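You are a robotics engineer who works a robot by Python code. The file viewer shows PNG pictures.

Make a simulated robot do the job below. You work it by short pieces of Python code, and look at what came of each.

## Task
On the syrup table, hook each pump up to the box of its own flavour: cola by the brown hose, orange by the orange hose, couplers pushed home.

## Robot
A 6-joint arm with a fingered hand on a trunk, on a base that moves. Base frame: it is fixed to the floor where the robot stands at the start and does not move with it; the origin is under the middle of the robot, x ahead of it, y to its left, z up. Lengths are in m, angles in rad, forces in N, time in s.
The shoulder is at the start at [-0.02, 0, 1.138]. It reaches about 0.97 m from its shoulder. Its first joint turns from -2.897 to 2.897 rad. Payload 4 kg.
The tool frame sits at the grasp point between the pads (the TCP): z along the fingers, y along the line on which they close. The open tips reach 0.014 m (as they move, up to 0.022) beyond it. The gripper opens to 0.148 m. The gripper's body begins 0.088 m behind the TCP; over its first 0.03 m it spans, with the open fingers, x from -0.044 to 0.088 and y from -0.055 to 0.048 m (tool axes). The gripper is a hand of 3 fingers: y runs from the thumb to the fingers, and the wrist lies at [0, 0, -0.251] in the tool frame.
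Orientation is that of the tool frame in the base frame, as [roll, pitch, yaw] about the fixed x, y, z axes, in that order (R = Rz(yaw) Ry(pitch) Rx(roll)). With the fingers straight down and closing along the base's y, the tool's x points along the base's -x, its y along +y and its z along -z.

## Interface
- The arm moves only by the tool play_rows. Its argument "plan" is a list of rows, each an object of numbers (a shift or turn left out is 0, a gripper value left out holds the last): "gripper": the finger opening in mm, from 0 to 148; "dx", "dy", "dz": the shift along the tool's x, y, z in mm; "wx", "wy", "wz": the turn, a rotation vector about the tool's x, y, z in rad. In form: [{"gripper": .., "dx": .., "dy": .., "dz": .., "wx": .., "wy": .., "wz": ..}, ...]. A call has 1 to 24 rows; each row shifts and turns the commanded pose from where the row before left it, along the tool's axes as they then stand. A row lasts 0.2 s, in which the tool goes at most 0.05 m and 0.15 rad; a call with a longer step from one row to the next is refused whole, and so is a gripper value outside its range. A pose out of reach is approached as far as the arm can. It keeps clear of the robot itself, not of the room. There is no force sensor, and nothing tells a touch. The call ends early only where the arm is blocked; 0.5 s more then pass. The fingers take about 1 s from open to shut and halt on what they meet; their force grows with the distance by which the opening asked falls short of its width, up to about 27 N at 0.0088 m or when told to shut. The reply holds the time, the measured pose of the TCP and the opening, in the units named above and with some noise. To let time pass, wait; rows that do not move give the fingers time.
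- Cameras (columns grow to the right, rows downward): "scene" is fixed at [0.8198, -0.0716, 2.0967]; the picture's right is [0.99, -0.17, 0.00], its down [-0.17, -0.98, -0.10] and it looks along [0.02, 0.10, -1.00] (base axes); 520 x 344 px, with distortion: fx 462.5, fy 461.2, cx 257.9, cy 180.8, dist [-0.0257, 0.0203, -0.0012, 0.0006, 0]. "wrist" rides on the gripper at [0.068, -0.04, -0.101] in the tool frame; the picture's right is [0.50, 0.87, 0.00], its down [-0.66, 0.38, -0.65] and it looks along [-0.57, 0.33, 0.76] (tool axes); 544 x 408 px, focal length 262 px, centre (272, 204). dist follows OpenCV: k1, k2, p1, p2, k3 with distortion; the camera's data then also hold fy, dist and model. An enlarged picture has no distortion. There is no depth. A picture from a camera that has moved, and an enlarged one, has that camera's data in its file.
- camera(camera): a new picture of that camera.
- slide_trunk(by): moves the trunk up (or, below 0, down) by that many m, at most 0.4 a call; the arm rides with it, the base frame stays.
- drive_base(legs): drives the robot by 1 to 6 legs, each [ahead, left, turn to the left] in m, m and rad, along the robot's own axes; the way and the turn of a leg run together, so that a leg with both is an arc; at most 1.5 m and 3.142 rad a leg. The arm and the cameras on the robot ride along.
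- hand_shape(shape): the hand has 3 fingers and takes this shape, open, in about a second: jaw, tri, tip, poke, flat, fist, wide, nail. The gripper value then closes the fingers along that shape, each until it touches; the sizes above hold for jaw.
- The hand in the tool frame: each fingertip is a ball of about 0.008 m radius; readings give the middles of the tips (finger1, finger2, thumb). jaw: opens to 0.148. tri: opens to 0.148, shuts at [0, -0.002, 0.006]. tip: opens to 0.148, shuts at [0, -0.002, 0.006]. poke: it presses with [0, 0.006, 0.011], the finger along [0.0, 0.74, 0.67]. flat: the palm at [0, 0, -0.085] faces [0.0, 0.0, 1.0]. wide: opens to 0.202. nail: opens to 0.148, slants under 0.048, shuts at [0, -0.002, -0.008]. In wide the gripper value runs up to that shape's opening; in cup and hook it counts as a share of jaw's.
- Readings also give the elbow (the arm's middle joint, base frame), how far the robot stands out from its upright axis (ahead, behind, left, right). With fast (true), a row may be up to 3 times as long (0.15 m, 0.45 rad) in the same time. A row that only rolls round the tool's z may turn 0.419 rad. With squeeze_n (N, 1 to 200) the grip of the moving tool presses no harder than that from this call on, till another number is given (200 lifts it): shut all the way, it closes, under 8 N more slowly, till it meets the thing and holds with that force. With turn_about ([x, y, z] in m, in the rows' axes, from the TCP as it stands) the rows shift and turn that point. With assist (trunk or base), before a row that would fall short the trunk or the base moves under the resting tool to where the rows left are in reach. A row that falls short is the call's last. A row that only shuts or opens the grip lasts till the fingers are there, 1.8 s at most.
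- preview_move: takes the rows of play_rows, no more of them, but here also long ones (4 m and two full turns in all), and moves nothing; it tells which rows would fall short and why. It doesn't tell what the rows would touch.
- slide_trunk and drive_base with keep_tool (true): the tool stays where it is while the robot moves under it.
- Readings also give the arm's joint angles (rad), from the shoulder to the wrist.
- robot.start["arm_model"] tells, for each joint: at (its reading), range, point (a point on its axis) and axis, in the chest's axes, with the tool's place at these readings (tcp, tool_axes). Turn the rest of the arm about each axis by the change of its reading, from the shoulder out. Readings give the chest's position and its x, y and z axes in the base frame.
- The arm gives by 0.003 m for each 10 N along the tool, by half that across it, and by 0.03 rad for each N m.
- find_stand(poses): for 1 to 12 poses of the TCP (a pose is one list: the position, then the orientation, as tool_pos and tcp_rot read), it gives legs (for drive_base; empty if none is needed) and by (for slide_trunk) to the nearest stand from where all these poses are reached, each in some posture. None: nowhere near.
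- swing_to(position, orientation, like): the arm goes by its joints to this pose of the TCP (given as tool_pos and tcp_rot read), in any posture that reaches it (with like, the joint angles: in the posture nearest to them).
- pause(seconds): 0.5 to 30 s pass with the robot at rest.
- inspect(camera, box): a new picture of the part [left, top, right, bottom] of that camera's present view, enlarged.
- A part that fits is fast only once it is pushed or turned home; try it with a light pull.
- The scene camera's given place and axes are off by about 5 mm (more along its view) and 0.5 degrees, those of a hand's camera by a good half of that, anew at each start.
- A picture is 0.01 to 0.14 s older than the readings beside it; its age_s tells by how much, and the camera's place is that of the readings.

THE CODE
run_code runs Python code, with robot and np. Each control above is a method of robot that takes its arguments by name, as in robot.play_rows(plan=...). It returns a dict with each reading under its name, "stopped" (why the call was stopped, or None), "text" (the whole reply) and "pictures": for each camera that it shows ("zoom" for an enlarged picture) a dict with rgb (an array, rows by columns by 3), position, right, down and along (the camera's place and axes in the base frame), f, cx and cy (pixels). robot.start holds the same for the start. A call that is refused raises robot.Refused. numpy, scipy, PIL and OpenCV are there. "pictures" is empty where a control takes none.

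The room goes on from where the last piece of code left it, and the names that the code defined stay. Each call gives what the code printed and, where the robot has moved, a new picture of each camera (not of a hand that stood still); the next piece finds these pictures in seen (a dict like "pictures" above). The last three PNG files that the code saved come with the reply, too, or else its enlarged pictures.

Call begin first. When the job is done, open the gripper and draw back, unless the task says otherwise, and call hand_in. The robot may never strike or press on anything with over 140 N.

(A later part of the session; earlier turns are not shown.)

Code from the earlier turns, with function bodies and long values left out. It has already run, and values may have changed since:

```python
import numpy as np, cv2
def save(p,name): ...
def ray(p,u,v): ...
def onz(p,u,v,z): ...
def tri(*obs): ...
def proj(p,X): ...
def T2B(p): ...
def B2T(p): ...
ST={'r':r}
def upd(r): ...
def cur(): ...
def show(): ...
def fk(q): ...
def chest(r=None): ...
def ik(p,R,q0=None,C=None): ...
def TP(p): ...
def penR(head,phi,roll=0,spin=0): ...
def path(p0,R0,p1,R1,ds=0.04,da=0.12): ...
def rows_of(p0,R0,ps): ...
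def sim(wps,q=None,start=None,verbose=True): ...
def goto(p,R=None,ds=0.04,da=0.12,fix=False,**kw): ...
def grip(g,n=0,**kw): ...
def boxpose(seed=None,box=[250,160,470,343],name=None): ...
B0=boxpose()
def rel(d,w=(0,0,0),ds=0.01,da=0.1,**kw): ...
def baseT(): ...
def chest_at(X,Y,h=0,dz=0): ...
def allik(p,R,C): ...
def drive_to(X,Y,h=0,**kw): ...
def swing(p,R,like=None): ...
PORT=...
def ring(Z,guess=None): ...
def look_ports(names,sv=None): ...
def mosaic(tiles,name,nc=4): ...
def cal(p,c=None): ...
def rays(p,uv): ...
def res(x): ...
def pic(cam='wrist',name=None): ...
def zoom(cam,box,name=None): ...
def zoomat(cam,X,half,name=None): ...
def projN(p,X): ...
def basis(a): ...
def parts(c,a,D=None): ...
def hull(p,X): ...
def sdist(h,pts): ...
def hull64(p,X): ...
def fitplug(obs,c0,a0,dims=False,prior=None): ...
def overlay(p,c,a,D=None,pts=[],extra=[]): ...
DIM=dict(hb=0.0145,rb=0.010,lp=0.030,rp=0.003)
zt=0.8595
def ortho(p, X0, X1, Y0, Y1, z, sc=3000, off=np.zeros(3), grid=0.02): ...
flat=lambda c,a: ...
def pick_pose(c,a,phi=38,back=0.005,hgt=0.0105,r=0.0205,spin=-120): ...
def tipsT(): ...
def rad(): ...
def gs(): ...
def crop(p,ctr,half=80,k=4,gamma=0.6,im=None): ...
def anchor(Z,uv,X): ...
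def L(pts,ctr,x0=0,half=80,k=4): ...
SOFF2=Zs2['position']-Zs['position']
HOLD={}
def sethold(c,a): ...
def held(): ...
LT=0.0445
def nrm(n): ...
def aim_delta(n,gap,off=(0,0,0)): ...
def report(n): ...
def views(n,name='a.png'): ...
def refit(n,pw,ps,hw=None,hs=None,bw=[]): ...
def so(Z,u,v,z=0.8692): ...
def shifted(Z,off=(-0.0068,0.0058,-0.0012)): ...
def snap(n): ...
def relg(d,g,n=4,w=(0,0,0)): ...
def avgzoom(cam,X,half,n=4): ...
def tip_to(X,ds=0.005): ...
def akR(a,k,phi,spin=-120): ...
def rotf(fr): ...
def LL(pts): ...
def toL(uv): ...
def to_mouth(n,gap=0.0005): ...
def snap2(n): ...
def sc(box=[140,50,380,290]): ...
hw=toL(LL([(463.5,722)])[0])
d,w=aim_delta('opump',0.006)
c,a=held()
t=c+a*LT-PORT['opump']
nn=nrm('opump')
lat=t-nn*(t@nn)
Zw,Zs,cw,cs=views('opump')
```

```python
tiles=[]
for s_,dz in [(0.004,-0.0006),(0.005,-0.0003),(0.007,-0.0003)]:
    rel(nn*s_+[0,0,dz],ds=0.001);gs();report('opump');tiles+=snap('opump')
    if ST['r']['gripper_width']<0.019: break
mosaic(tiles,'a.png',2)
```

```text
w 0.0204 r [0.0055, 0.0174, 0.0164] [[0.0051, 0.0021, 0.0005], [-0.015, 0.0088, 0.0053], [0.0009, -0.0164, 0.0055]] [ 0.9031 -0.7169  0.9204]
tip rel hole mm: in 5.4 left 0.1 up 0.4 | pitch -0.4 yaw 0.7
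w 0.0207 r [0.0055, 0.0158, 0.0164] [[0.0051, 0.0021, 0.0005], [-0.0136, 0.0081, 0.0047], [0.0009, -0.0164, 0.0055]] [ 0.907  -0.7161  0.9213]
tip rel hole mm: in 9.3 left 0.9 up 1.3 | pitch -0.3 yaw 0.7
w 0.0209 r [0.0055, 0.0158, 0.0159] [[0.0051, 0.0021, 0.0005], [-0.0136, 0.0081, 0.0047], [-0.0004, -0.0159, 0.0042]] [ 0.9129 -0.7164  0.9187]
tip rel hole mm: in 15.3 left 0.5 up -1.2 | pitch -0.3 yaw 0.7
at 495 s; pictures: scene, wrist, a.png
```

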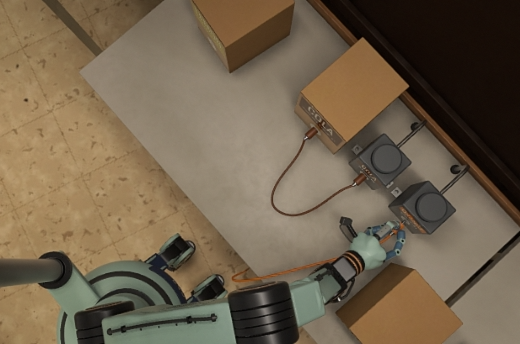

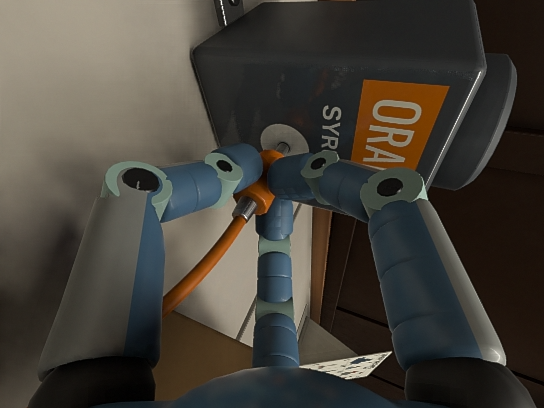

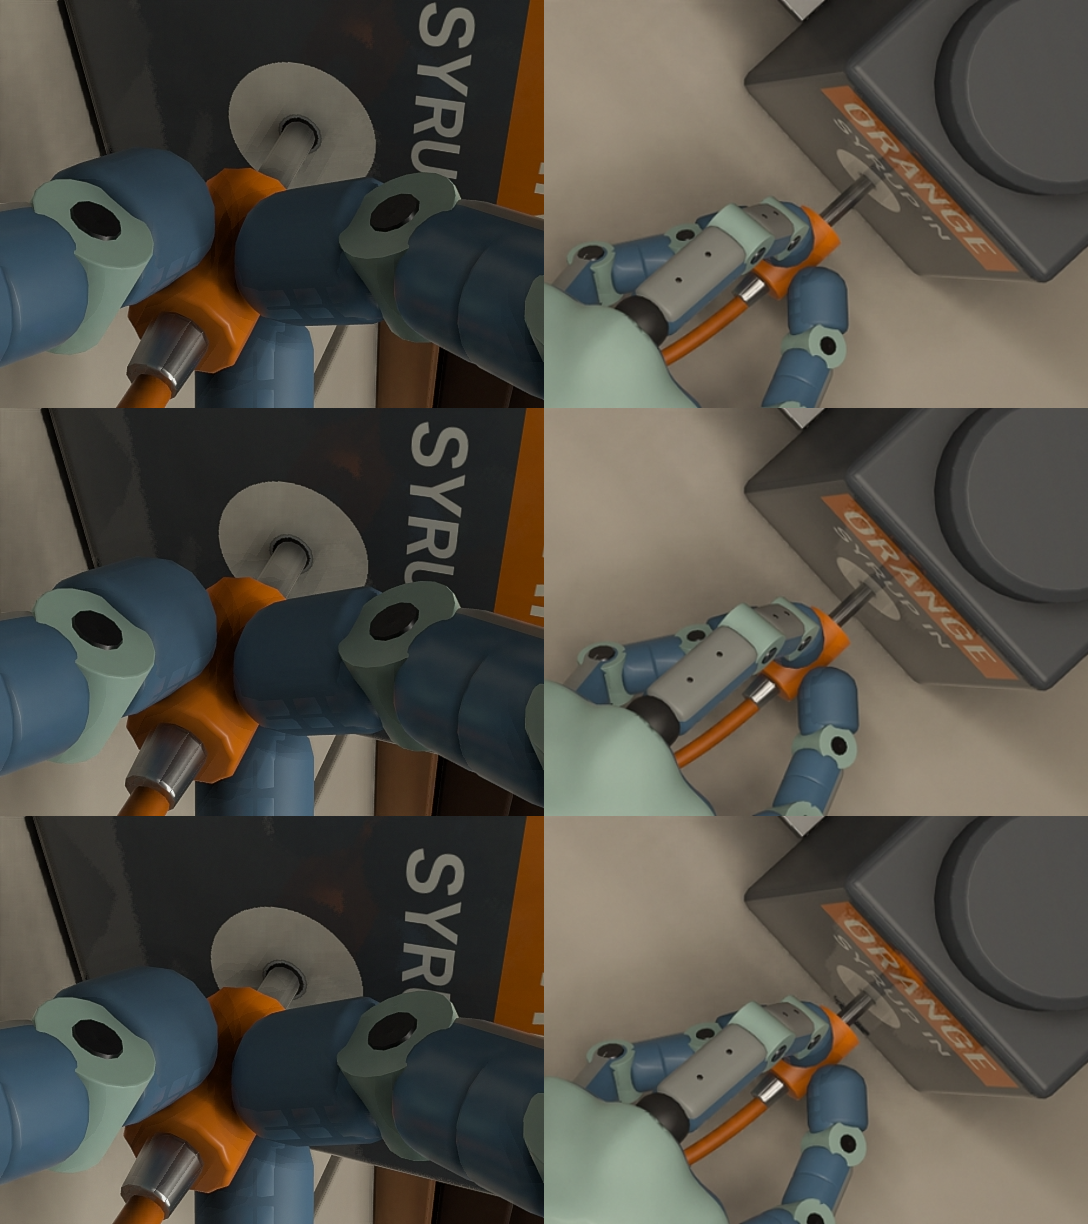

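```python
tiles=[]
for s_,dz in [(0.008,-0.0005),(0.007,-0.0005),(0.005,-0.0005)]:
    rel(nn*s_+[0,0,dz],ds=0.001);gs();report('opump');tiles+=snap('opump')
    if ST['r']['gripper_width']<0.019: break
mosaic(tiles,'a.png',2)
```

```text
w 0.0218 r [0.005, 0.0168, 0.0159] [[0.0046, 0.0019, -0.0009], [-0.0146, 0.0083, 0.0055], [-0.0004, -0.0159, 0.0042]] [ 0.9173 -0.7161  0.9198]
tip rel hole mm: in 19.6 left 0.7 up -0.4 | pitch -0.5 yaw 0.7
w 0.022 r [0.0039, 0.0166, 0.0159] [[0.0034, 0.0019, -0.0008], [-0.0145, 0.0081, 0.0047], [-0.0004, -0.0159, 0.0042]] [ 0.925  -0.7153  0.9195]
tip rel hole mm: in 27.3 left 1.4 up -0.7 | pitch -0.6 yaw 0.6
w 0.0224 r [0.0039, 0.0165, 0.0159] [[0.0034, 0.0019, -0.0008], [-0.0145, 0.0078, 0.0041], [-0.0004, -0.0159, 0.0042]] [ 0.9283 -0.7163  0.9205]
tip rel hole mm: in 30.6 left 0.3 up 0.3 | pitch -0.6 yaw 0.6
at 502 s; pictures: scene, wrist, a.png
```

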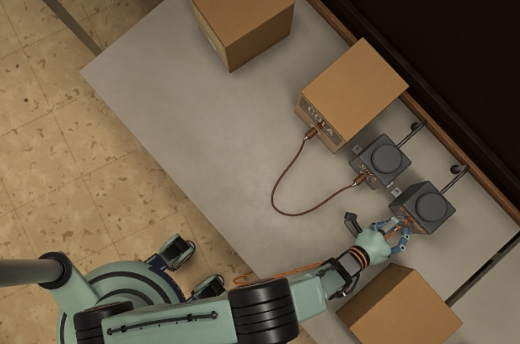

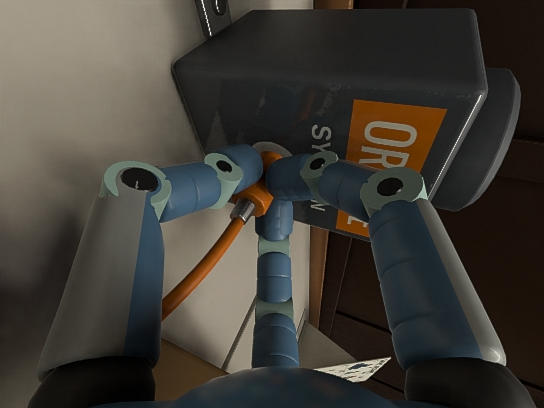

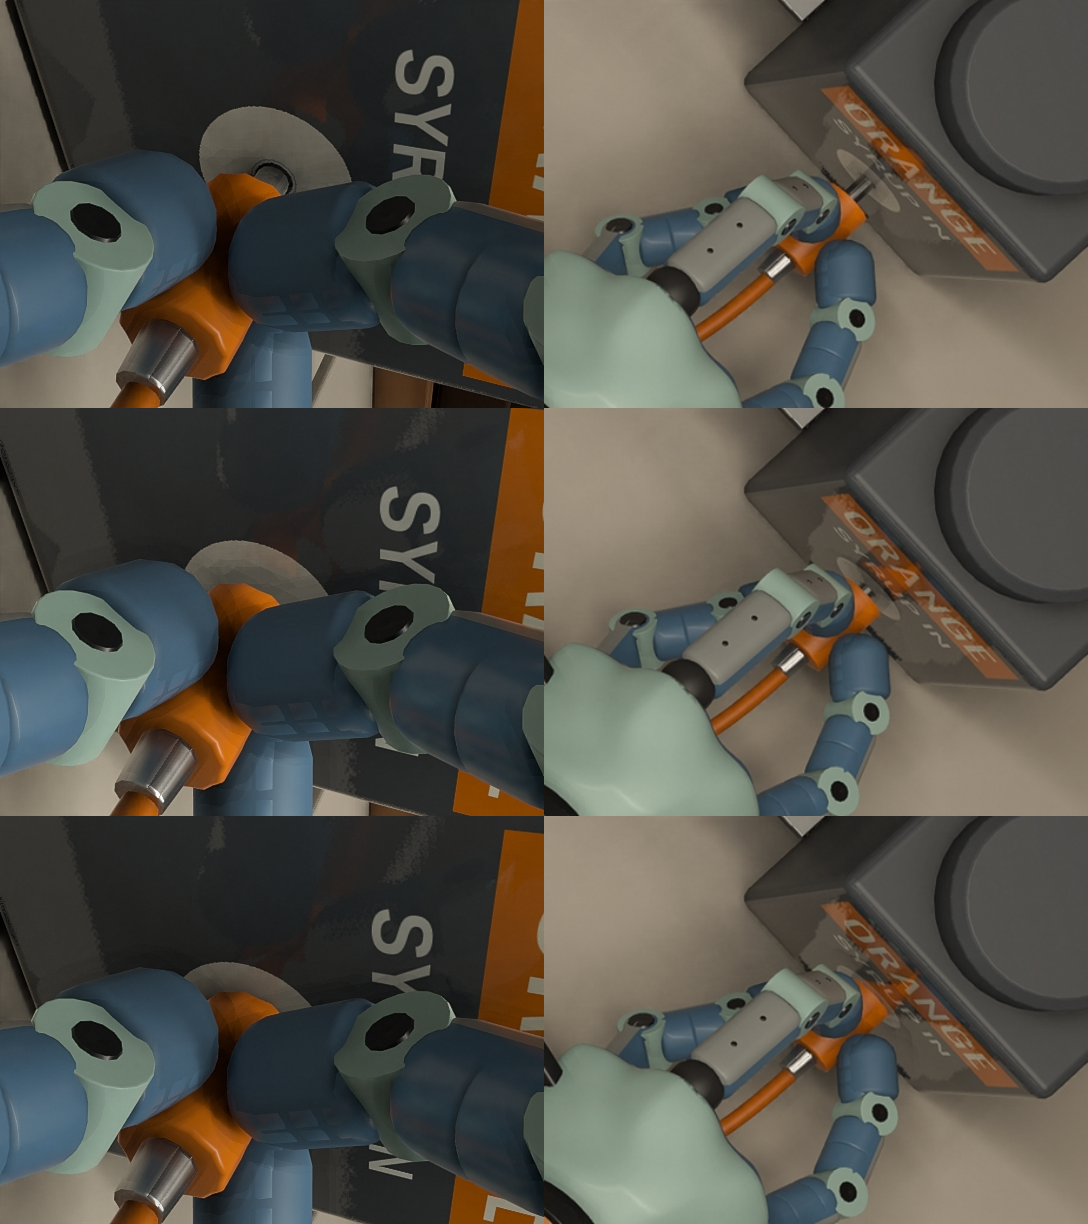

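```python
tiles=[snap2('opump')]
rel(nn*0.0025+[0,0,-0.0005],ds=0.001);gs();tiles.append(snap2('opump'))
rel(-nn*0.010,ds=0.002);gs();tiles.append(snap2('opump'))
rel(-nn*0.003,ds=0.001);upd(robot.pause(seconds=0.5));gs();tiles.append(snap2('opump'))
rel(nn*0.011,ds=0.002);gs();tiles.append(snap2('opump'))
mosaic(tiles,'a.png',3)
```

```text
w 0.0187 r [0.0007, 0.0098, 0.0106] [[0.0007, -0.0002, -0.0026], [-0.003, 0.0093, 0.0014], [-0.0001, -0.0106, 0.0017]] [ 0.934  -0.7132  0.9214]
w 0.0154 r [0.0096, 0.009, 0.0152] [[0.0095, 0.0014, 0.003], [-0.003, 0.0085, 0.0015], [0.0004, -0.0152, 0.0045]] [ 0.929  -0.7122  0.9211]
w 0.0172 r [0.0098, 0.009, 0.0153] [[0.0092, 0.0033, 0.0032], [-0.003, 0.0085, 0.0015], [0.0005, -0.0153, 0.0056]] [ 0.9271 -0.7137  0.9203]
w 0.0158 r [0.0098, 0.0093, 0.0153] [[0.0092, 0.0033, 0.0032], [-0.0027, 0.0089, 0.0019], [0.0004, -0.0153, 0.0058]] [ 0.9342 -0.7147  0.9209]
at 508 s; pictures: scene, wrist, a.png
```

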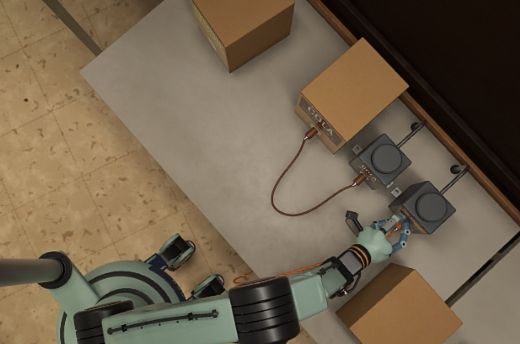

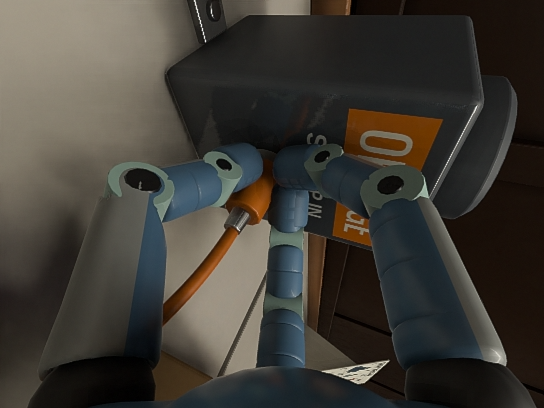

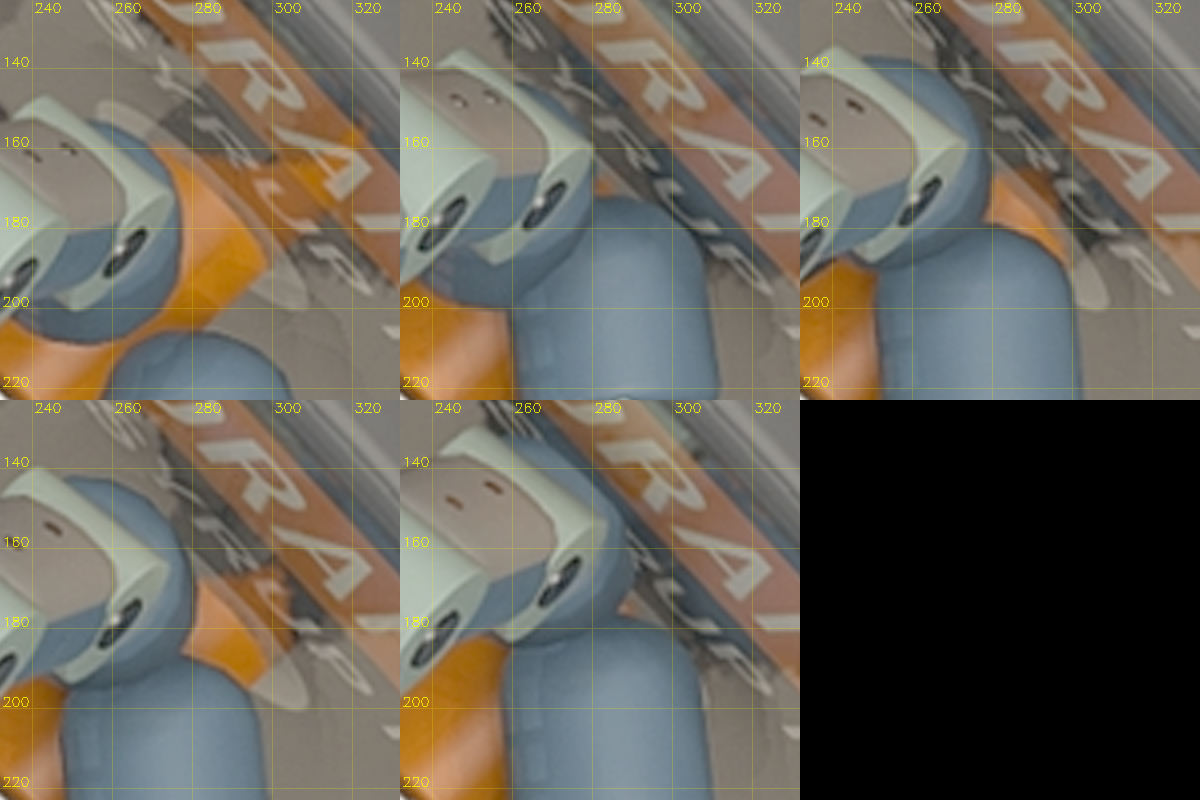

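```python
relg([-0.008,0.001,0.002],24,3);relg([-0.006,0.002,0.003],32,3);gs()
rel([-0.015,0.012,0.025],ds=0.006);rel([-0.02,0.04,0.06],ds=0.01)
goto([0.82,-0.58,1.06],penR(0,35,-10,-120))
ch3=PORT['opump']-nn*DIM['hb']
Zs=shifted(zoomat('scene',ch3,0.04),SOFF2);cs=proj(Zs,ch3)
mosaic([crop(Zs,cs,half=60,k=5)],'a.png',1)
```

```text
w 0.0332 r [0.0286, 0.0241, 0.0246] [[0.0248, 0.0143, 0.0075], [-0.0207, 0.0124, 0.0062], [-0.0001, -0.0246, 0.006]] [ 0.9219 -0.714   0.9236]
at 515 s; pictures: scene, wrist, a.png
```

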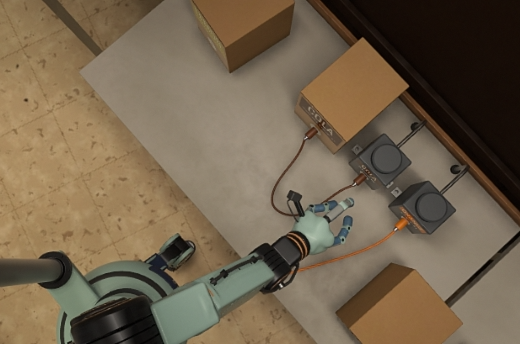

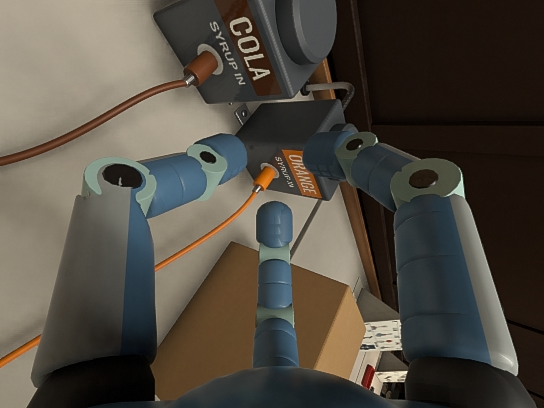

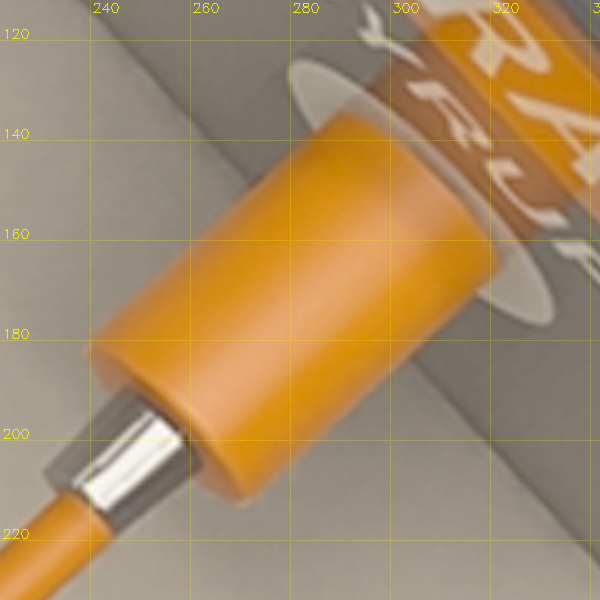

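```python
goto([0.76,-0.50,1.12],penR(0,40,0,-120))
drive_to(0.10,-0.45)
grip(148,2)
wps=[([0.52,-0.50,1.12],penR(0,60,0,-180))]
sim(wps);goto(*wps[0]);pic('wrist','a.png')
_=zoom('scene',[170,200,380,340],'b.png')
```

```text
base [ 0.1029 -0.4496  0.0042]
[ 0.52 -0.5   1.12] q [ 0.17 -0.18  0.    2.28 -2.86 -0.42  2.74] err 0.0025 jump 0.31 min|q5| 0.19
at 524 s; pictures: scene, wrist, a.png, b.png
```

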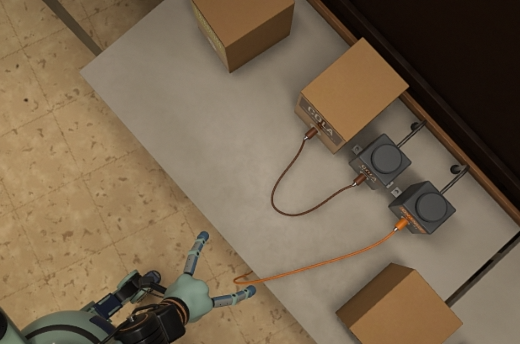

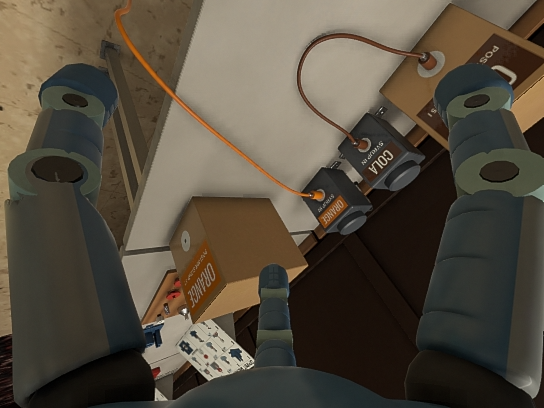

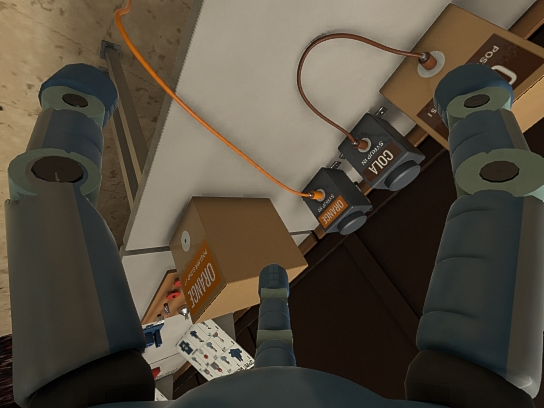

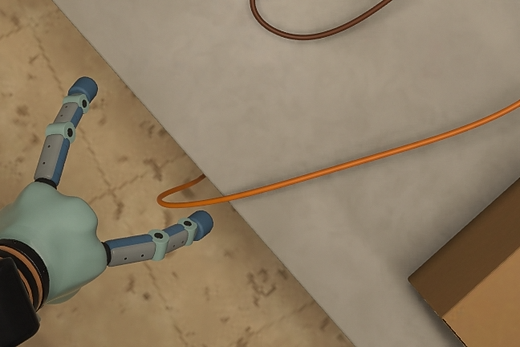

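```python
show()
drive_to(-0.08,-0.45)
pv=np.array([0.42,-0.62,1.0]);Rv=penR(0,25,0,-60)
qs=allik(pv,Rv,chest());print(qs)
swing(pv,Rv,[q for q in qs if q[5]<0][0]);upd(robot.pause(seconds=1));show()
U1=pic('wrist')
```

```text
t 523.7 p [ 0.5199 -0.4992  1.12  ] x [-0.0044  0.9999  0.01  ] y [ 0.866  -0.0012  0.5   ] z [ 0.5     0.0109 -0.866 ] w 0.1476 
 q [0.173, -0.171, 0.0, 2.267, -2.864, -0.426, 2.749] tips [[0.0712, 0.0406, 0.0063], [-0.0711, 0.042, 0.0061], [-0.0002, -0.0818, 0.0061]]
base [-0.0841 -0.4508 -0.0028]
[array([ 0.5141,  0.4553,  0.    ,  2.3645,  2.5382,  0.9796, -0.8578]), array([ 0.5141,  0.455 ,  0.    ,  2.3648, -0.6035, -0.9794,  2.2838])]
t 529.7 p [ 0.4202 -0.6206  0.9993] x [ 0.3625 -0.4982  0.7877] y [-0.2096 -0.8671 -0.452 ] z [ 0.9081 -0.0012 -0.4187] w 0.1476 
 q [0.513, 0.456, 0.0, 2.368, -0.597, -0.986, 2.278] tips [[0.0712, 0.0406, 0.0063], [-0.0711, 0.042, 0.0061], [-0.0002, -0.0818, 0.0061]]
at 530 s; pictures: scene, wrist
```

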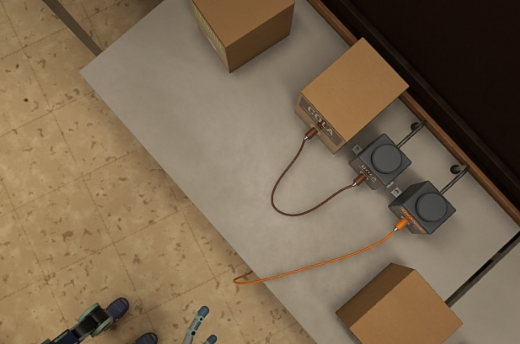

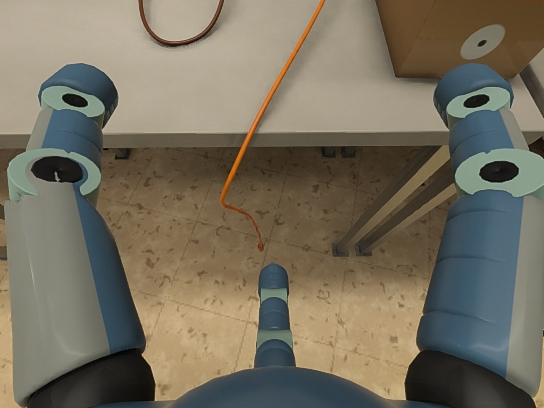

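```python
U1z=zoom('wrist',[205,175,305,265],'a.png')
wps=[([0.42,-0.85,0.98],penR(25,25,0,-60))];sim(wps)
drive_to(-0.08,-0.70);upd(robot.pause(seconds=1));show()
U2=pic('wrist','b.png')
```

```text
[ 0.42 -0.85  0.98] q [ 0.99  0.91  0.    1.44 -1.71 -1.23  2.89] err 0.0000 jump 0.24 min|q5| 0.99
base [-0.0753 -0.6969  0.0012]
t 533.6 p [ 0.426  -0.8664  1.0007] x [ 0.365  -0.4964  0.7877] y [-0.207  -0.8681 -0.4511] z [ 0.9077  0.0016 -0.4196] w 0.1476 
 q [0.513, 0.456, 0.0, 2.368, -0.599, -0.986, 2.278] tips [[0.0712, 0.0406, 0.0063], [-0.0711, 0.042, 0.0061], [-0.0002, -0.0818, 0.0061]]
at 534 s; pictures: scene, wrist, a.png, b.png
```

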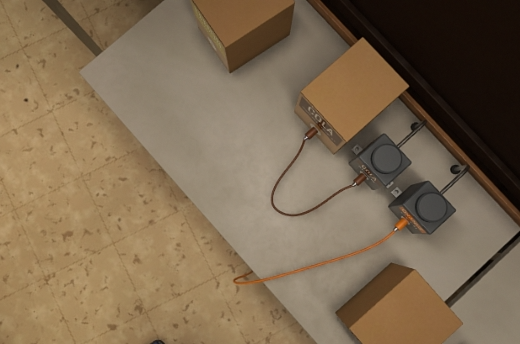

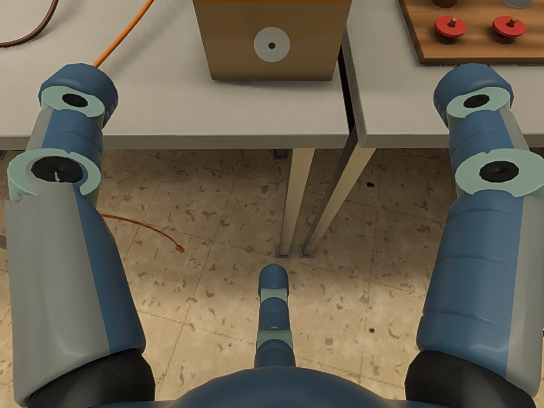

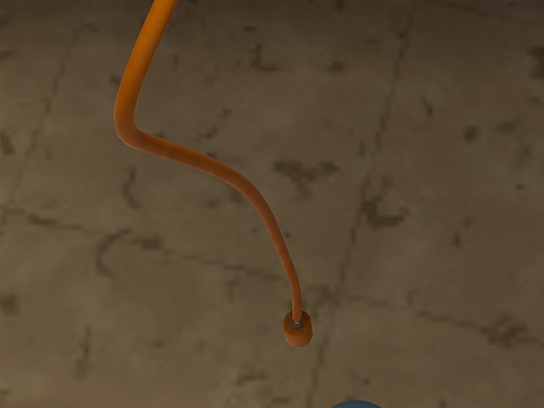

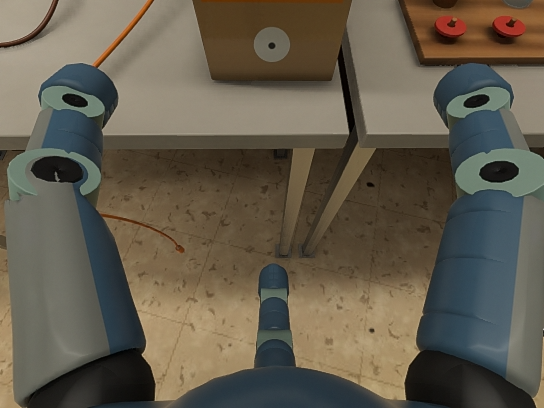

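```python
print('plug',tri((U1,261,246),(U2,180,249)))
for nm,uv in [('board corner',(421,63)),('board left',(400,0)),('knob',(450,28)),('gapL',(348,135)),('gapR',(366,135)),('boxL',(210,81)),('boxR',(332,81))]: print(nm,onz(U2,*uv,zt))
wps=[([0.50,-0.88,1.15],penR(-10,25,0,-60)),([0.62,-1.02,1.18],penR(-20,25,0,-60))];sim(wps)
```

```text
plug (array([ 0.5704, -0.5884,  0.322 ]), [0.0027, 0.0027])
board corner [ 0.6942 -1.075   0.8595]
board left [ 0.8408 -1.0751  0.8595]
knob [ 0.7705 -1.1367  0.8595]
gapL [ 0.5698 -0.9584  0.8595]
gapR [ 0.5699 -0.98    0.8595]
boxL [ 0.6583 -0.7853  0.8595]
boxR [ 0.659  -0.9477  0.8595]
[ 0.5  -0.88  1.15] q [ 0.38  0.18  0.    2.12 -0.49 -0.44  2.49] err 0.0000 jump 0.11 min|q5| 0.44
[ 0.62 -1.02  1.18] q [ 0.46  0.5   0.    1.49 -0.91 -0.16  3.  ] err 0.0015 jump 0.19 min|q5| 0.16
at 534 s; pictures: none, as the robot has not moved
```

```python
goto([0.44,-0.87,1.16],penR(0,20,0,-60))
drive_to(0.12,-0.93);upd(robot.pause(seconds=0.5));show()
U3=pic('wrist')
U3z=zoom('wrist',[130,0,430,225],'a.png')
```

```text
base [ 0.1174 -0.9241 -0.0168]
t 538.7 p [ 0.6367 -1.1016  1.1594] x [ 0.2941 -0.5019  0.8134] y [-0.1762 -0.8649 -0.4699] z [ 0.9394 -0.0051 -0.3428] w 0.1476 
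 q [0.534, 0.091, 0.0, 2.304, -0.827, -0.744, 2.635] tips [[0.0712, 0.0406, 0.0063], [-0.0711, 0.042, 0.0061], [-0.0002, -0.0818, 0.0061]]
at 539 s; pictures: scene, wrist, a.png
```

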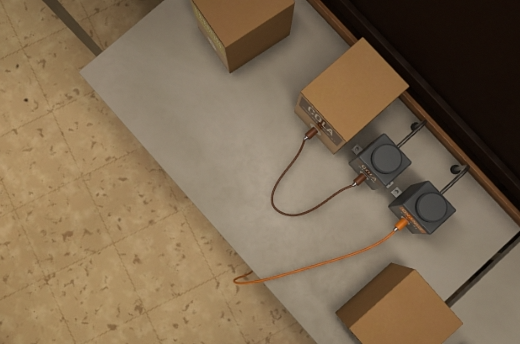

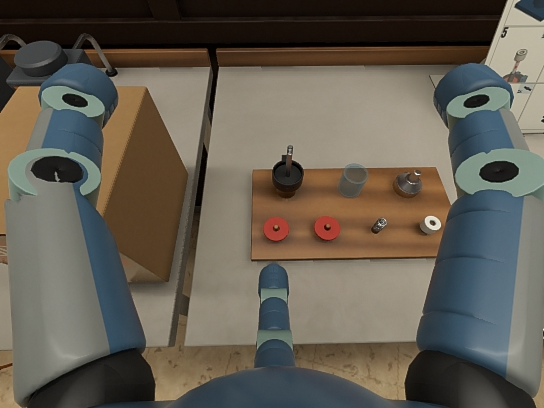

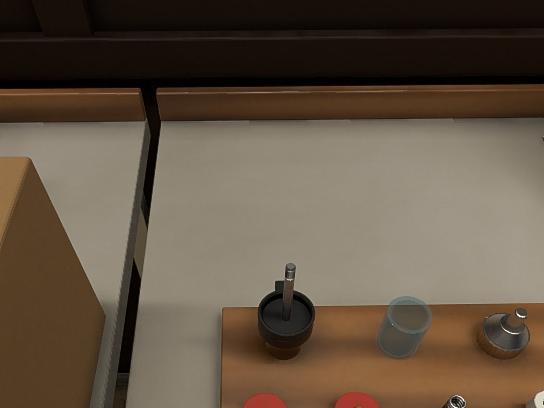

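```python
print('spindle top',tri((U3z,290,267),(U3z,290,267)) if False else onz(U3z,290,267,zt+0.09),onz(U3z,283,350,zt+0.012))
Rq=penR(90,45,0,-180)
for XY in [(0.25,-0.93),(0.25,-1.1),(0.3,-1.0)]:
    C=chest_at(*XY);print(XY,[np.round(q,2) for q in allik([0.758,-0.995,0.917],Rq,C) if q[5]<0],[np.round(q,2) for q in allik([0.758,-0.71,0.917],Rq,C) if q[5]<0])
```

```text
spindle top [ 0.8429 -1.1295  0.9495] [ 0.8066 -1.1258  0.8715]
(0.25, -0.93) [array([ 0.43,  0.82,  0.  ,  1.5 , -2.34, -1.24,  0.66])] [array([-0.08,  0.72,  0.  ,  1.71, -2.03, -0.89,  0.79])]
(0.25, -1.1) [array([ 0.14,  0.73,  0.  ,  1.7 , -2.15, -1.02,  0.71])] [array([-0.38,  0.8 ,  0.  ,  1.54, -1.97, -0.74,  1.02])]
(0.3, -1.0) [array([ 0.35,  0.69,  0.  ,  1.8 , -2.24, -1.09,  0.56])] [array([-0.23,  0.66,  0.  ,  1.86, -1.87, -0.77,  0.73])]
at 539 s; pictures: none, as the robot has not moved
```

```python
goto([0.60,-1.05,1.17],penR(0,25,0,-70));grip(56,2)
drive_to(0.25,-1.0)
wps=[([0.74,-1.03,1.17],penR(45,35,0,-125)),([0.758,-1.0,1.13],Rq),([0.758,-1.0,0.97],Rq),([0.758,-0.997,0.917],Rq)]
q=sim(wps+[([0.758,-0.71,0.917],Rq)])
```

```text
base [ 0.2497 -1.0032  0.0062]
[ 0.74 -1.03  1.17] q [ 0.48  0.08  0.    2.05 -1.88 -1.02  2.06] err 0.0000 jump 0.09 min|q5| 0.63
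[ 0.758 -1.     1.13 ] q [ 0.35  0.45  0.    1.49 -2.37 -1.46  0.99] err 0.0000 jump 0.10 min|q5| 1.07
[ 0.758 -1.     0.97 ] q [ 0.33  0.68  0.    1.6  -2.31 -1.22  0.75] err 0.0000 jump 0.07 min|q5| 1.22
[ 0.758 -0.997  0.917] q [ 0.33  0.77  0.    1.6  -2.27 -1.15  0.67] err 0.0000 jump 0.05 min|q5| 1.15
[ 0.758 -0.71   0.917] q [-0.2   0.74  0.    1.67 -1.99 -0.83  0.87] err 0.0000 jump 0.07 min|q5| 0.83
at 544 s; pictures: scene, wrist
```

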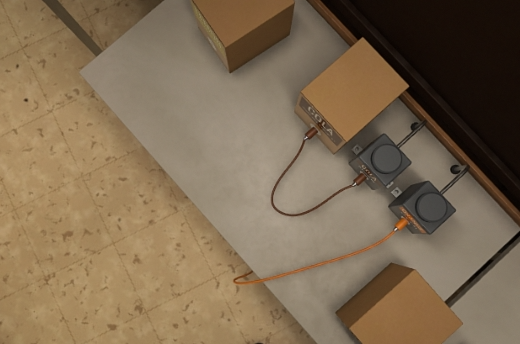

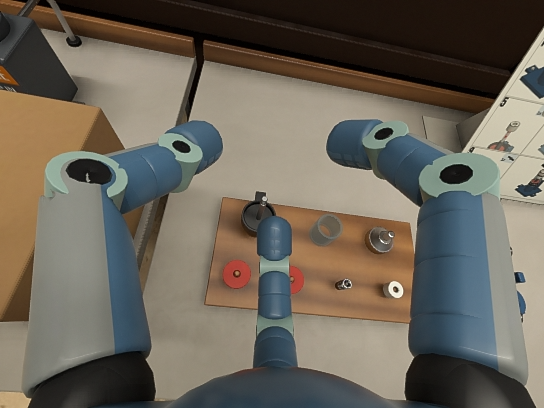

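```python
U4=pic('wrist')
print('spindle',tri((U3,290,147),(U4,265,199)),'cup',tri((U3,355,174),(U4,327,229)),'red',tri((U3,276,227),(U4,237,273)))
for p,R in wps[:3]: goto(p,R,ds=0.025,da=0.1)
show()
```

```text
spindle (array([ 0.8089, -1.1262,  0.9891]), [0.0004, 0.0004]) cup (array([ 0.802 , -1.2275,  0.9336]), [0.0016, 0.0016]) red (array([ 0.7319, -1.1067,  0.8937]), [0.0001, 0.0001])
t 552.5 p [ 0.7566 -1.0013  0.9701] x [-1.      0.0022  0.003 ] y [0.0037 0.7048 0.7094] z [-0.0006  0.7094 -0.7048] w 0.0564 
 q [0.337, 0.675, 0.0, 1.609, -2.302, -1.218, 0.742] tips [[0.0306, 0.0179, 0.0061], [-0.031, 0.0184, 0.0052], [0.0002, -0.0362, 0.0056]]
at 552 s; pictures: scene, wrist
```

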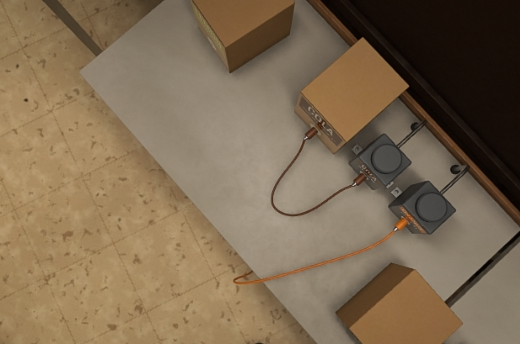

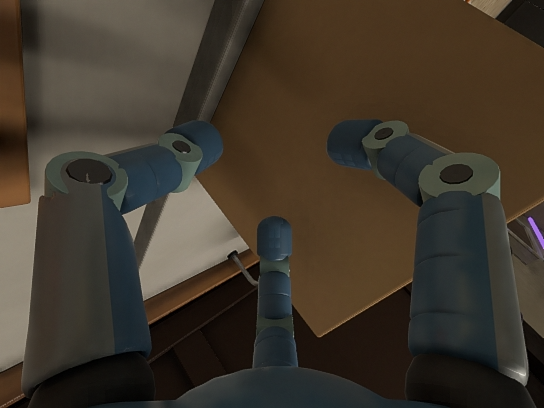

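```python
goto([0.758,-0.983,0.96],Rq,ds=0.01);goto([0.758,-0.982,0.919],Rq,ds=0.008);show()
tiles=[]
for i in range(4):
    ok=rel([0,0.035,0],ds=0.005);b=boxpose();print(cur()[0],ST['r']['fingertips'],b)
    if not ok or abs(b[4])>6: break
_=zoom('scene',[220,130,470,343],'a.png')
```

```text
t 555.0 p [ 0.7594 -0.9807  0.9202] x [-1.      0.0012 -0.003 ] y [-0.0013  0.7091  0.7051] z [ 0.003   0.7051 -0.7091] w 0.0564 
 q [0.297, 0.756, 0.0, 1.623, -2.253, -1.127, 0.681] tips [[0.0306, 0.0179, 0.0061], [-0.031, 0.0184, 0.0052], [0.0002, -0.0362, 0.0056]]
[ 0.7589 -0.9627  0.9254] [[0.0318, 0.0079, 0.0039], [-0.0303, 0.0079, 0.0044], [0.0002, -0.0362, 0.0056]] [ 0.763  -0.8736  0.197   0.1594 -0.2541]
[ 0.7584 -0.9146  0.9185] [[0.0326, 0.0302, 0.0063], [-0.0322, 0.0323, 0.0073], [0.0002, -0.0362, 0.0056]] [ 0.7604 -0.8064  0.1961  0.1591  1.0894]
[ 0.7607 -0.8906  0.9255] [[0.0325, 0.0092, 0.005], [-0.0292, 0.0115, 0.0036], [0.0002, -0.0362, 0.0056]] [ 0.7604 -0.8005  0.1959  0.1588  0.6833]
[ 0.7587 -0.8506  0.9189] [[0.0328, 0.0282, 0.0065], [-0.0297, 0.0242, 0.0051], [0.0002, -0.0362, 0.0056]] [ 0.762  -0.7448  0.1985  0.1585 -2.2284]
at 564 s; pictures: scene, wrist, a.png
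```

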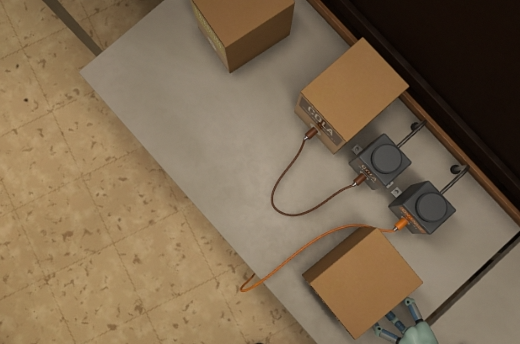

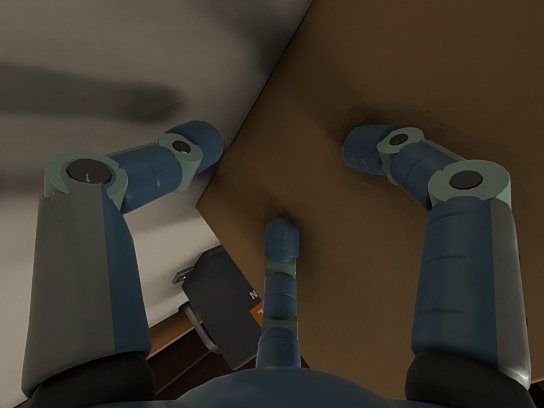

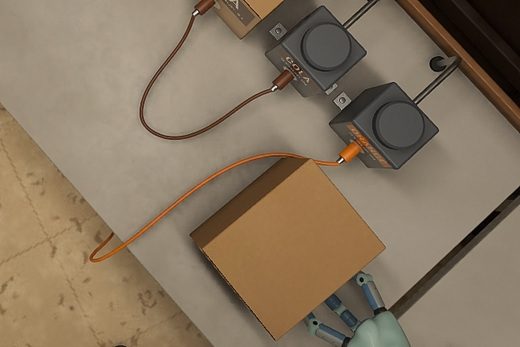

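```python
rel([0,-0.03,0.0],ds=0.005);upd(robot.pause(seconds=1));gs();print(boxpose())
Rq=penR(90,32,0,-180)
sim([([0.757,-0.86,0.927],Rq),([0.757,-0.71,0.925],Rq)])
goto([0.757,-0.86,0.927],Rq,ds=0.005,da=0.04);show()
for i in range(3):
    ok=rel([0,0.02,0],ds=0.003);b=boxpose();print(cur()[0],ST['r']['fingertips'],b)
    if not ok or abs(b[4])>6: break
_=zoom('scene',[220,130,470,343],'a.png')
```

```text
w 0.057 r [0.0356, 0.036, 0.0362] [[0.0307, 0.018, 0.006], [-0.0314, 0.0176, 0.0064], [0.0002, -0.0362, 0.0056]] [ 0.7603 -0.8704  0.9211]
[ 0.7619 -0.7448  0.1985  0.1585 -2.2503]
[ 0.757 -0.86   0.927] q [ 0.14  0.8   0.    1.68 -1.97 -1.18  0.58] err 0.0000 jump 0.09 min|q5| 1.09
[ 0.757 -0.71   0.925] q [-0.14  0.8   0.    1.68 -1.78 -1.01  0.64] err 0.0000 jump 0.07 min|q5| 1.01
t 569.3 p [ 0.7568 -0.8588  0.9258] x [-1.     -0.0018  0.002 ] y [0.0007 0.5314 0.8471] z [-0.0026  0.8471 -0.5314] w 0.057 
 q [0.141, 0.798, 0.0, 1.684, -1.976, -1.176, 0.585] tips [[0.0307, 0.018, 0.006], [-0.0314, 0.0176, 0.0064], [0.0002, -0.0362, 0.0056]]
[ 0.7576 -0.841   0.9274] [[0.0307, 0.018, 0.006], [-0.031, 0.0161, 0.0053], [0.0002, -0.0362, 0.0056]] [ 0.7621 -0.7447  0.1982  0.1583 -2.2497]
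[ 0.7575 -0.8374  0.9294] [[0.0317, 0.0143, 0.0051], [-0.0304, 0.0144, 0.0052], [0.0002, -0.0362, 0.0056]] [ 0.7624 -0.7427  0.1996  0.1581 -2.0237]
[ 0.7575 -0.8128  0.9258] [[0.0295, 0.0176, 0.0059], [-0.0311, 0.019, 0.0058], [0.0002, -0.0362, 0.0056]] [ 0.7622 -0.7141  0.1994  0.1583 -0.1235]
at 576 s; pictures: scene, wrist, a.png
```

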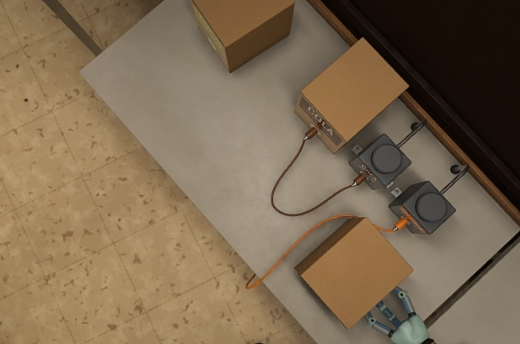

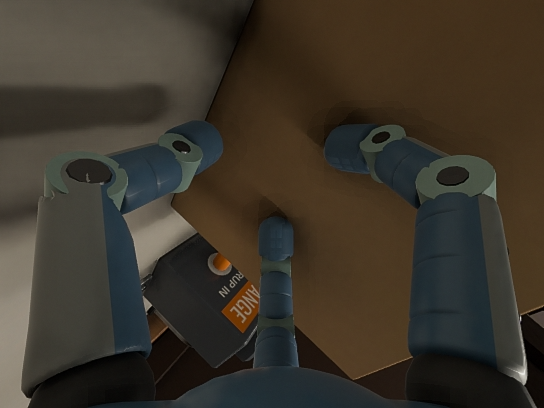

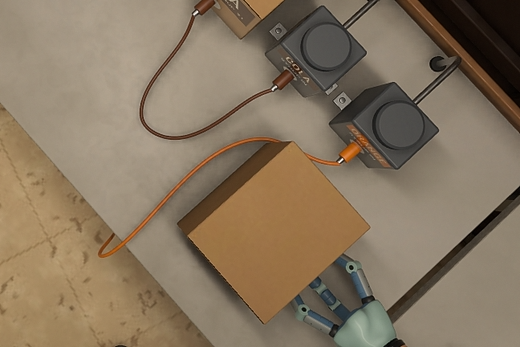

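```python
tiles=[]
for i in range(3):
    ok=rel([0,0.025,0],ds=0.004);b=boxpose();print(cur()[0],ST['r']['fingertips'],b)
    tiles.append(np.asarray(zoom('scene',[230,140,440,300])['rgb']).astype(np.uint8))
    if not ok or abs(b[4])>6: break
mosaic(tiles,'a.png',3)
```

```text
[ 0.7583 -0.79    0.9276] [[0.0323, 0.0167, 0.0062], [-0.03, 0.0188, 0.0068], [0.0002, -0.0362, 0.0056]] [ 0.7587 -0.6923  0.195   0.1582  0.0168]
[ 0.757  -0.7644  0.9273] [[0.0323, 0.0181, 0.0055], [-0.0324, 0.0179, 0.0065], [0.0002, -0.0362, 0.0056]] [ 0.7622 -0.6663  0.2018  0.1579  0.2062]
[ 0.758  -0.742   0.9281] [[0.0316, 0.0166, 0.0062], [-0.0311, 0.0169, 0.0065], [0.0002, -0.0362, 0.0056]] [ 0.763  -0.6432  0.2018  0.158  -0.4917]
at 583 s; pictures: scene, wrist, a.png
```

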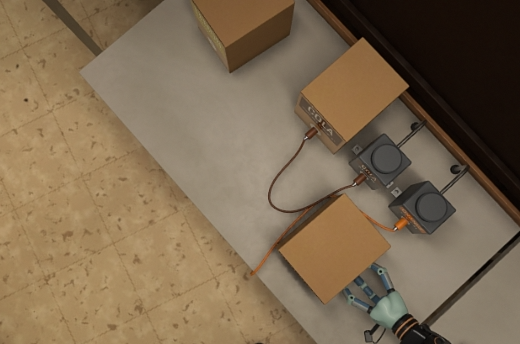

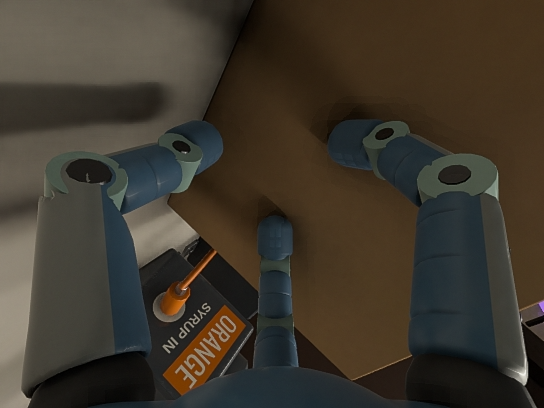

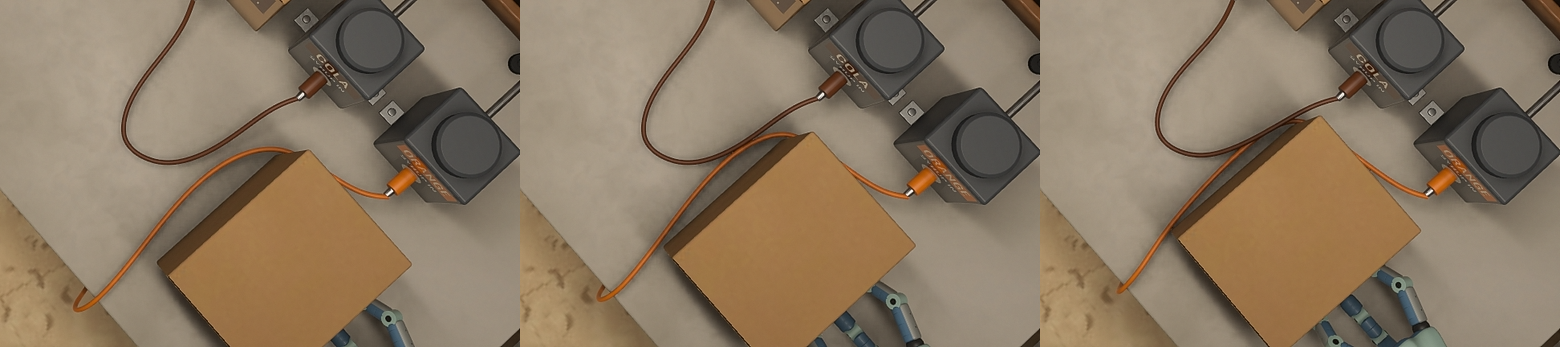

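```python
tiles=[]
for i in range(2):
    ok=rel([0,0.014,0],ds=0.003);b=boxpose();print(cur()[0],ST['r']['fingertips'],b)
    tiles.append(np.asarray(zoom('scene',[230,140,440,300])['rgb']).astype(np.uint8))
rel([0,-0.04,0],ds=0.006);rel([0,-0.02,0.05],ds=0.015);print(boxpose(),B0)
mosaic(tiles,'a.png',2)
_=zoom('scene',[300,150,420,240],'b.png')
```

```text
[ 0.7556 -0.7258  0.9265] [[0.0319, 0.0192, 0.0053], [-0.0286, 0.0175, 0.0056], [0.0002, -0.0362, 0.0056]] [ 0.7631 -0.6287  0.2021  0.1581 -2.7495]
[ 0.755  -0.7131  0.9278] [[0.0317, 0.0198, 0.0059], [-0.0288, 0.0161, 0.0045], [0.0002, -0.0362, 0.0056]] [ 0.7649 -0.6145  0.2019  0.1582 -4.4146]
[ 0.765  -0.6131  0.2019  0.158  -4.6875] [ 0.7634 -0.604   0.1952  0.1576  0.5614]
at 590 s; pictures: scene, wrist, a.png, b.png
```

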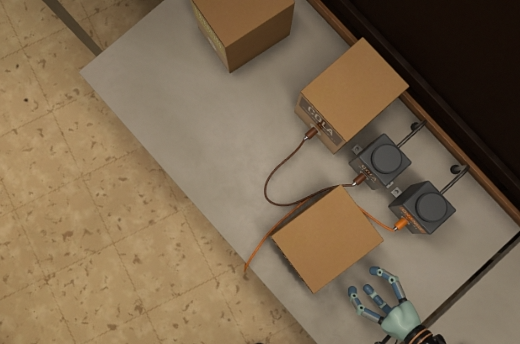

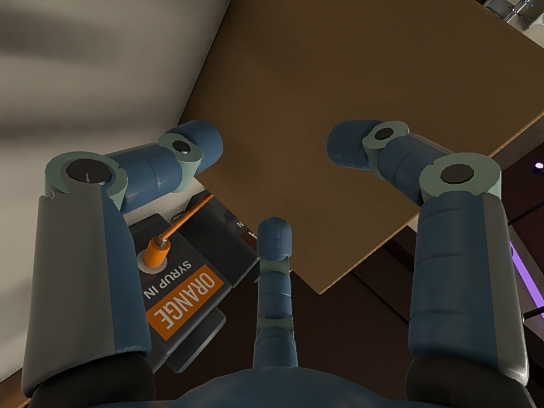

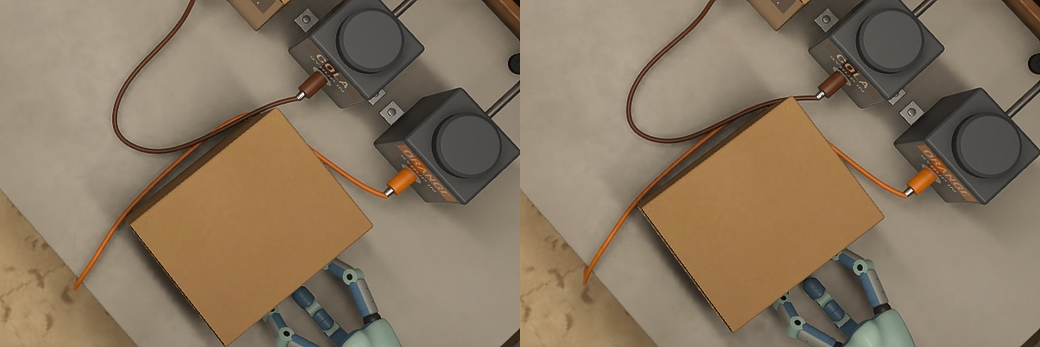

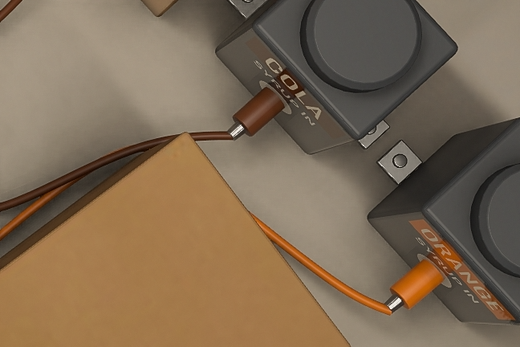

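```python
wps=[([0.75,-0.80,1.14],Rq),([0.70,-0.86,1.16],penR(45,35,0,-125)),([0.68,-0.92,1.16],penR(10,25,0,-80))]
sim(wps)
for p,R in wps: goto(p,R)
drive_to(-0.08,-0.60);grip(148,2)
pv=np.array([0.42,-0.60,0.98]);Rv=penR(0,25,0,-70);sim([(pv,Rv)])
```

```text
[ 0.75 -0.8   1.14] q [ 0.03  0.39  0.    1.69 -2.05 -1.27  1.01] err 0.0000 jump 0.07 min|q5| 1.11
[ 0.7  -0.86  1.16] q [ 0.02 -0.1   0.    2.31 -1.62 -0.63  2.06] err 0.0000 jump 0.14 min|q5| 0.63
[ 0.68 -0.92  1.16] q [-0.19 -0.26  0.    2.57  0.08 -0.39  1.66] err 0.0144 jump 0.24 min|q5| 0.39
residual [ 0.0064  0.0175 -0.0002] 0.3852692982195764
base [-0.0783 -0.5976 -0.0008]
[ 0.42 -0.6   0.98] q [ 0.01  0.46  0.    2.52 -0.01 -1.09  1.92] err 0.0118 jump 0.16 min|q5| 0.58
at 603 s; pictures: scene, wrist
```

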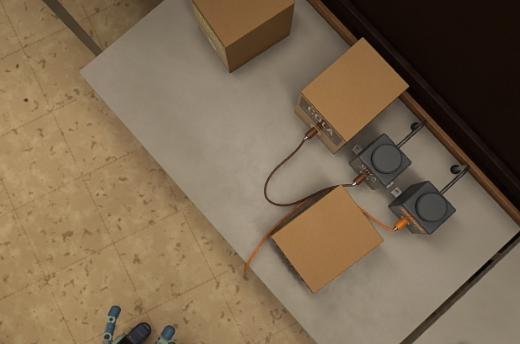

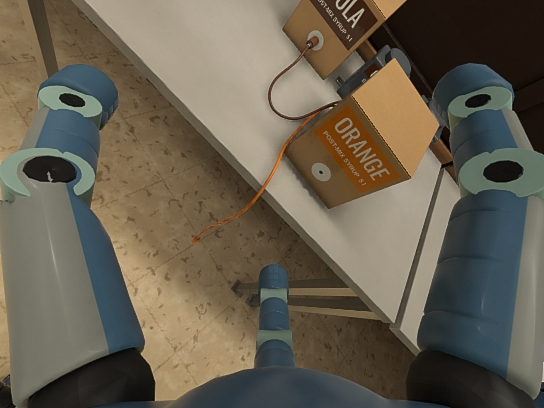

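```python
upd(robot.pause(seconds=1));show()
U1=pic('wrist');U1z=zoom('wrist',[160,200,250,270],'a.png')
PORT['obox']=np.array([0.659,-0.600,0.91])
OBS=[]
tiles=look_ports(['obox'])
vs=[([0.47,-0.50,1.05],penR(0,25,0,-100)),([0.53,-0.52,0.98],penR(-5,22,0,-120)),([0.56,-0.56,0.96],penR(-5,20,0,-120)),([0.53,-0.66,0.98],penR(10,20,0,-60))]
sim(vs)
```

```text
t 603.8 p [ 0.3614 -0.5014  1.1593] x [0.3763 0.2318 0.897 ] y [ 0.3957 -0.9157  0.0707] z [ 0.8378  0.3284 -0.4363] w 0.146 
 q [-0.056, -0.215, 0.0, 2.557, -0.62, -0.496, 1.904] tips [[0.0705, 0.0412, 0.0059], [-0.0714, 0.0403, 0.0061], [-0.0001, -0.0814, 0.0061]]
[ 0.47 -0.5   1.05] q [-0.28  0.31  0.    2.33  0.38 -0.78  1.21] err 0.0000 jump 0.37 min|q5| 0.55
[ 0.53 -0.52  0.98] q [-0.24  0.6   0.    2.14  0.39 -0.93  0.9 ] err 0.0000 jump 0.10 min|q5| 0.84
[ 0.56 -0.56  0.96] q [-0.13  0.69  0.    2.06  0.26 -0.96  0.96] err 0.0000 jump 0.07 min|q5| 0.95
[ 0.53 -0.66  0.98] q [ 0.25  0.62  0.    2.13 -0.5  -0.99  2.26] err 0.0000 jump 0.15 min|q5| 0.92
at 604 s; pictures: scene, wrist, a.png
```

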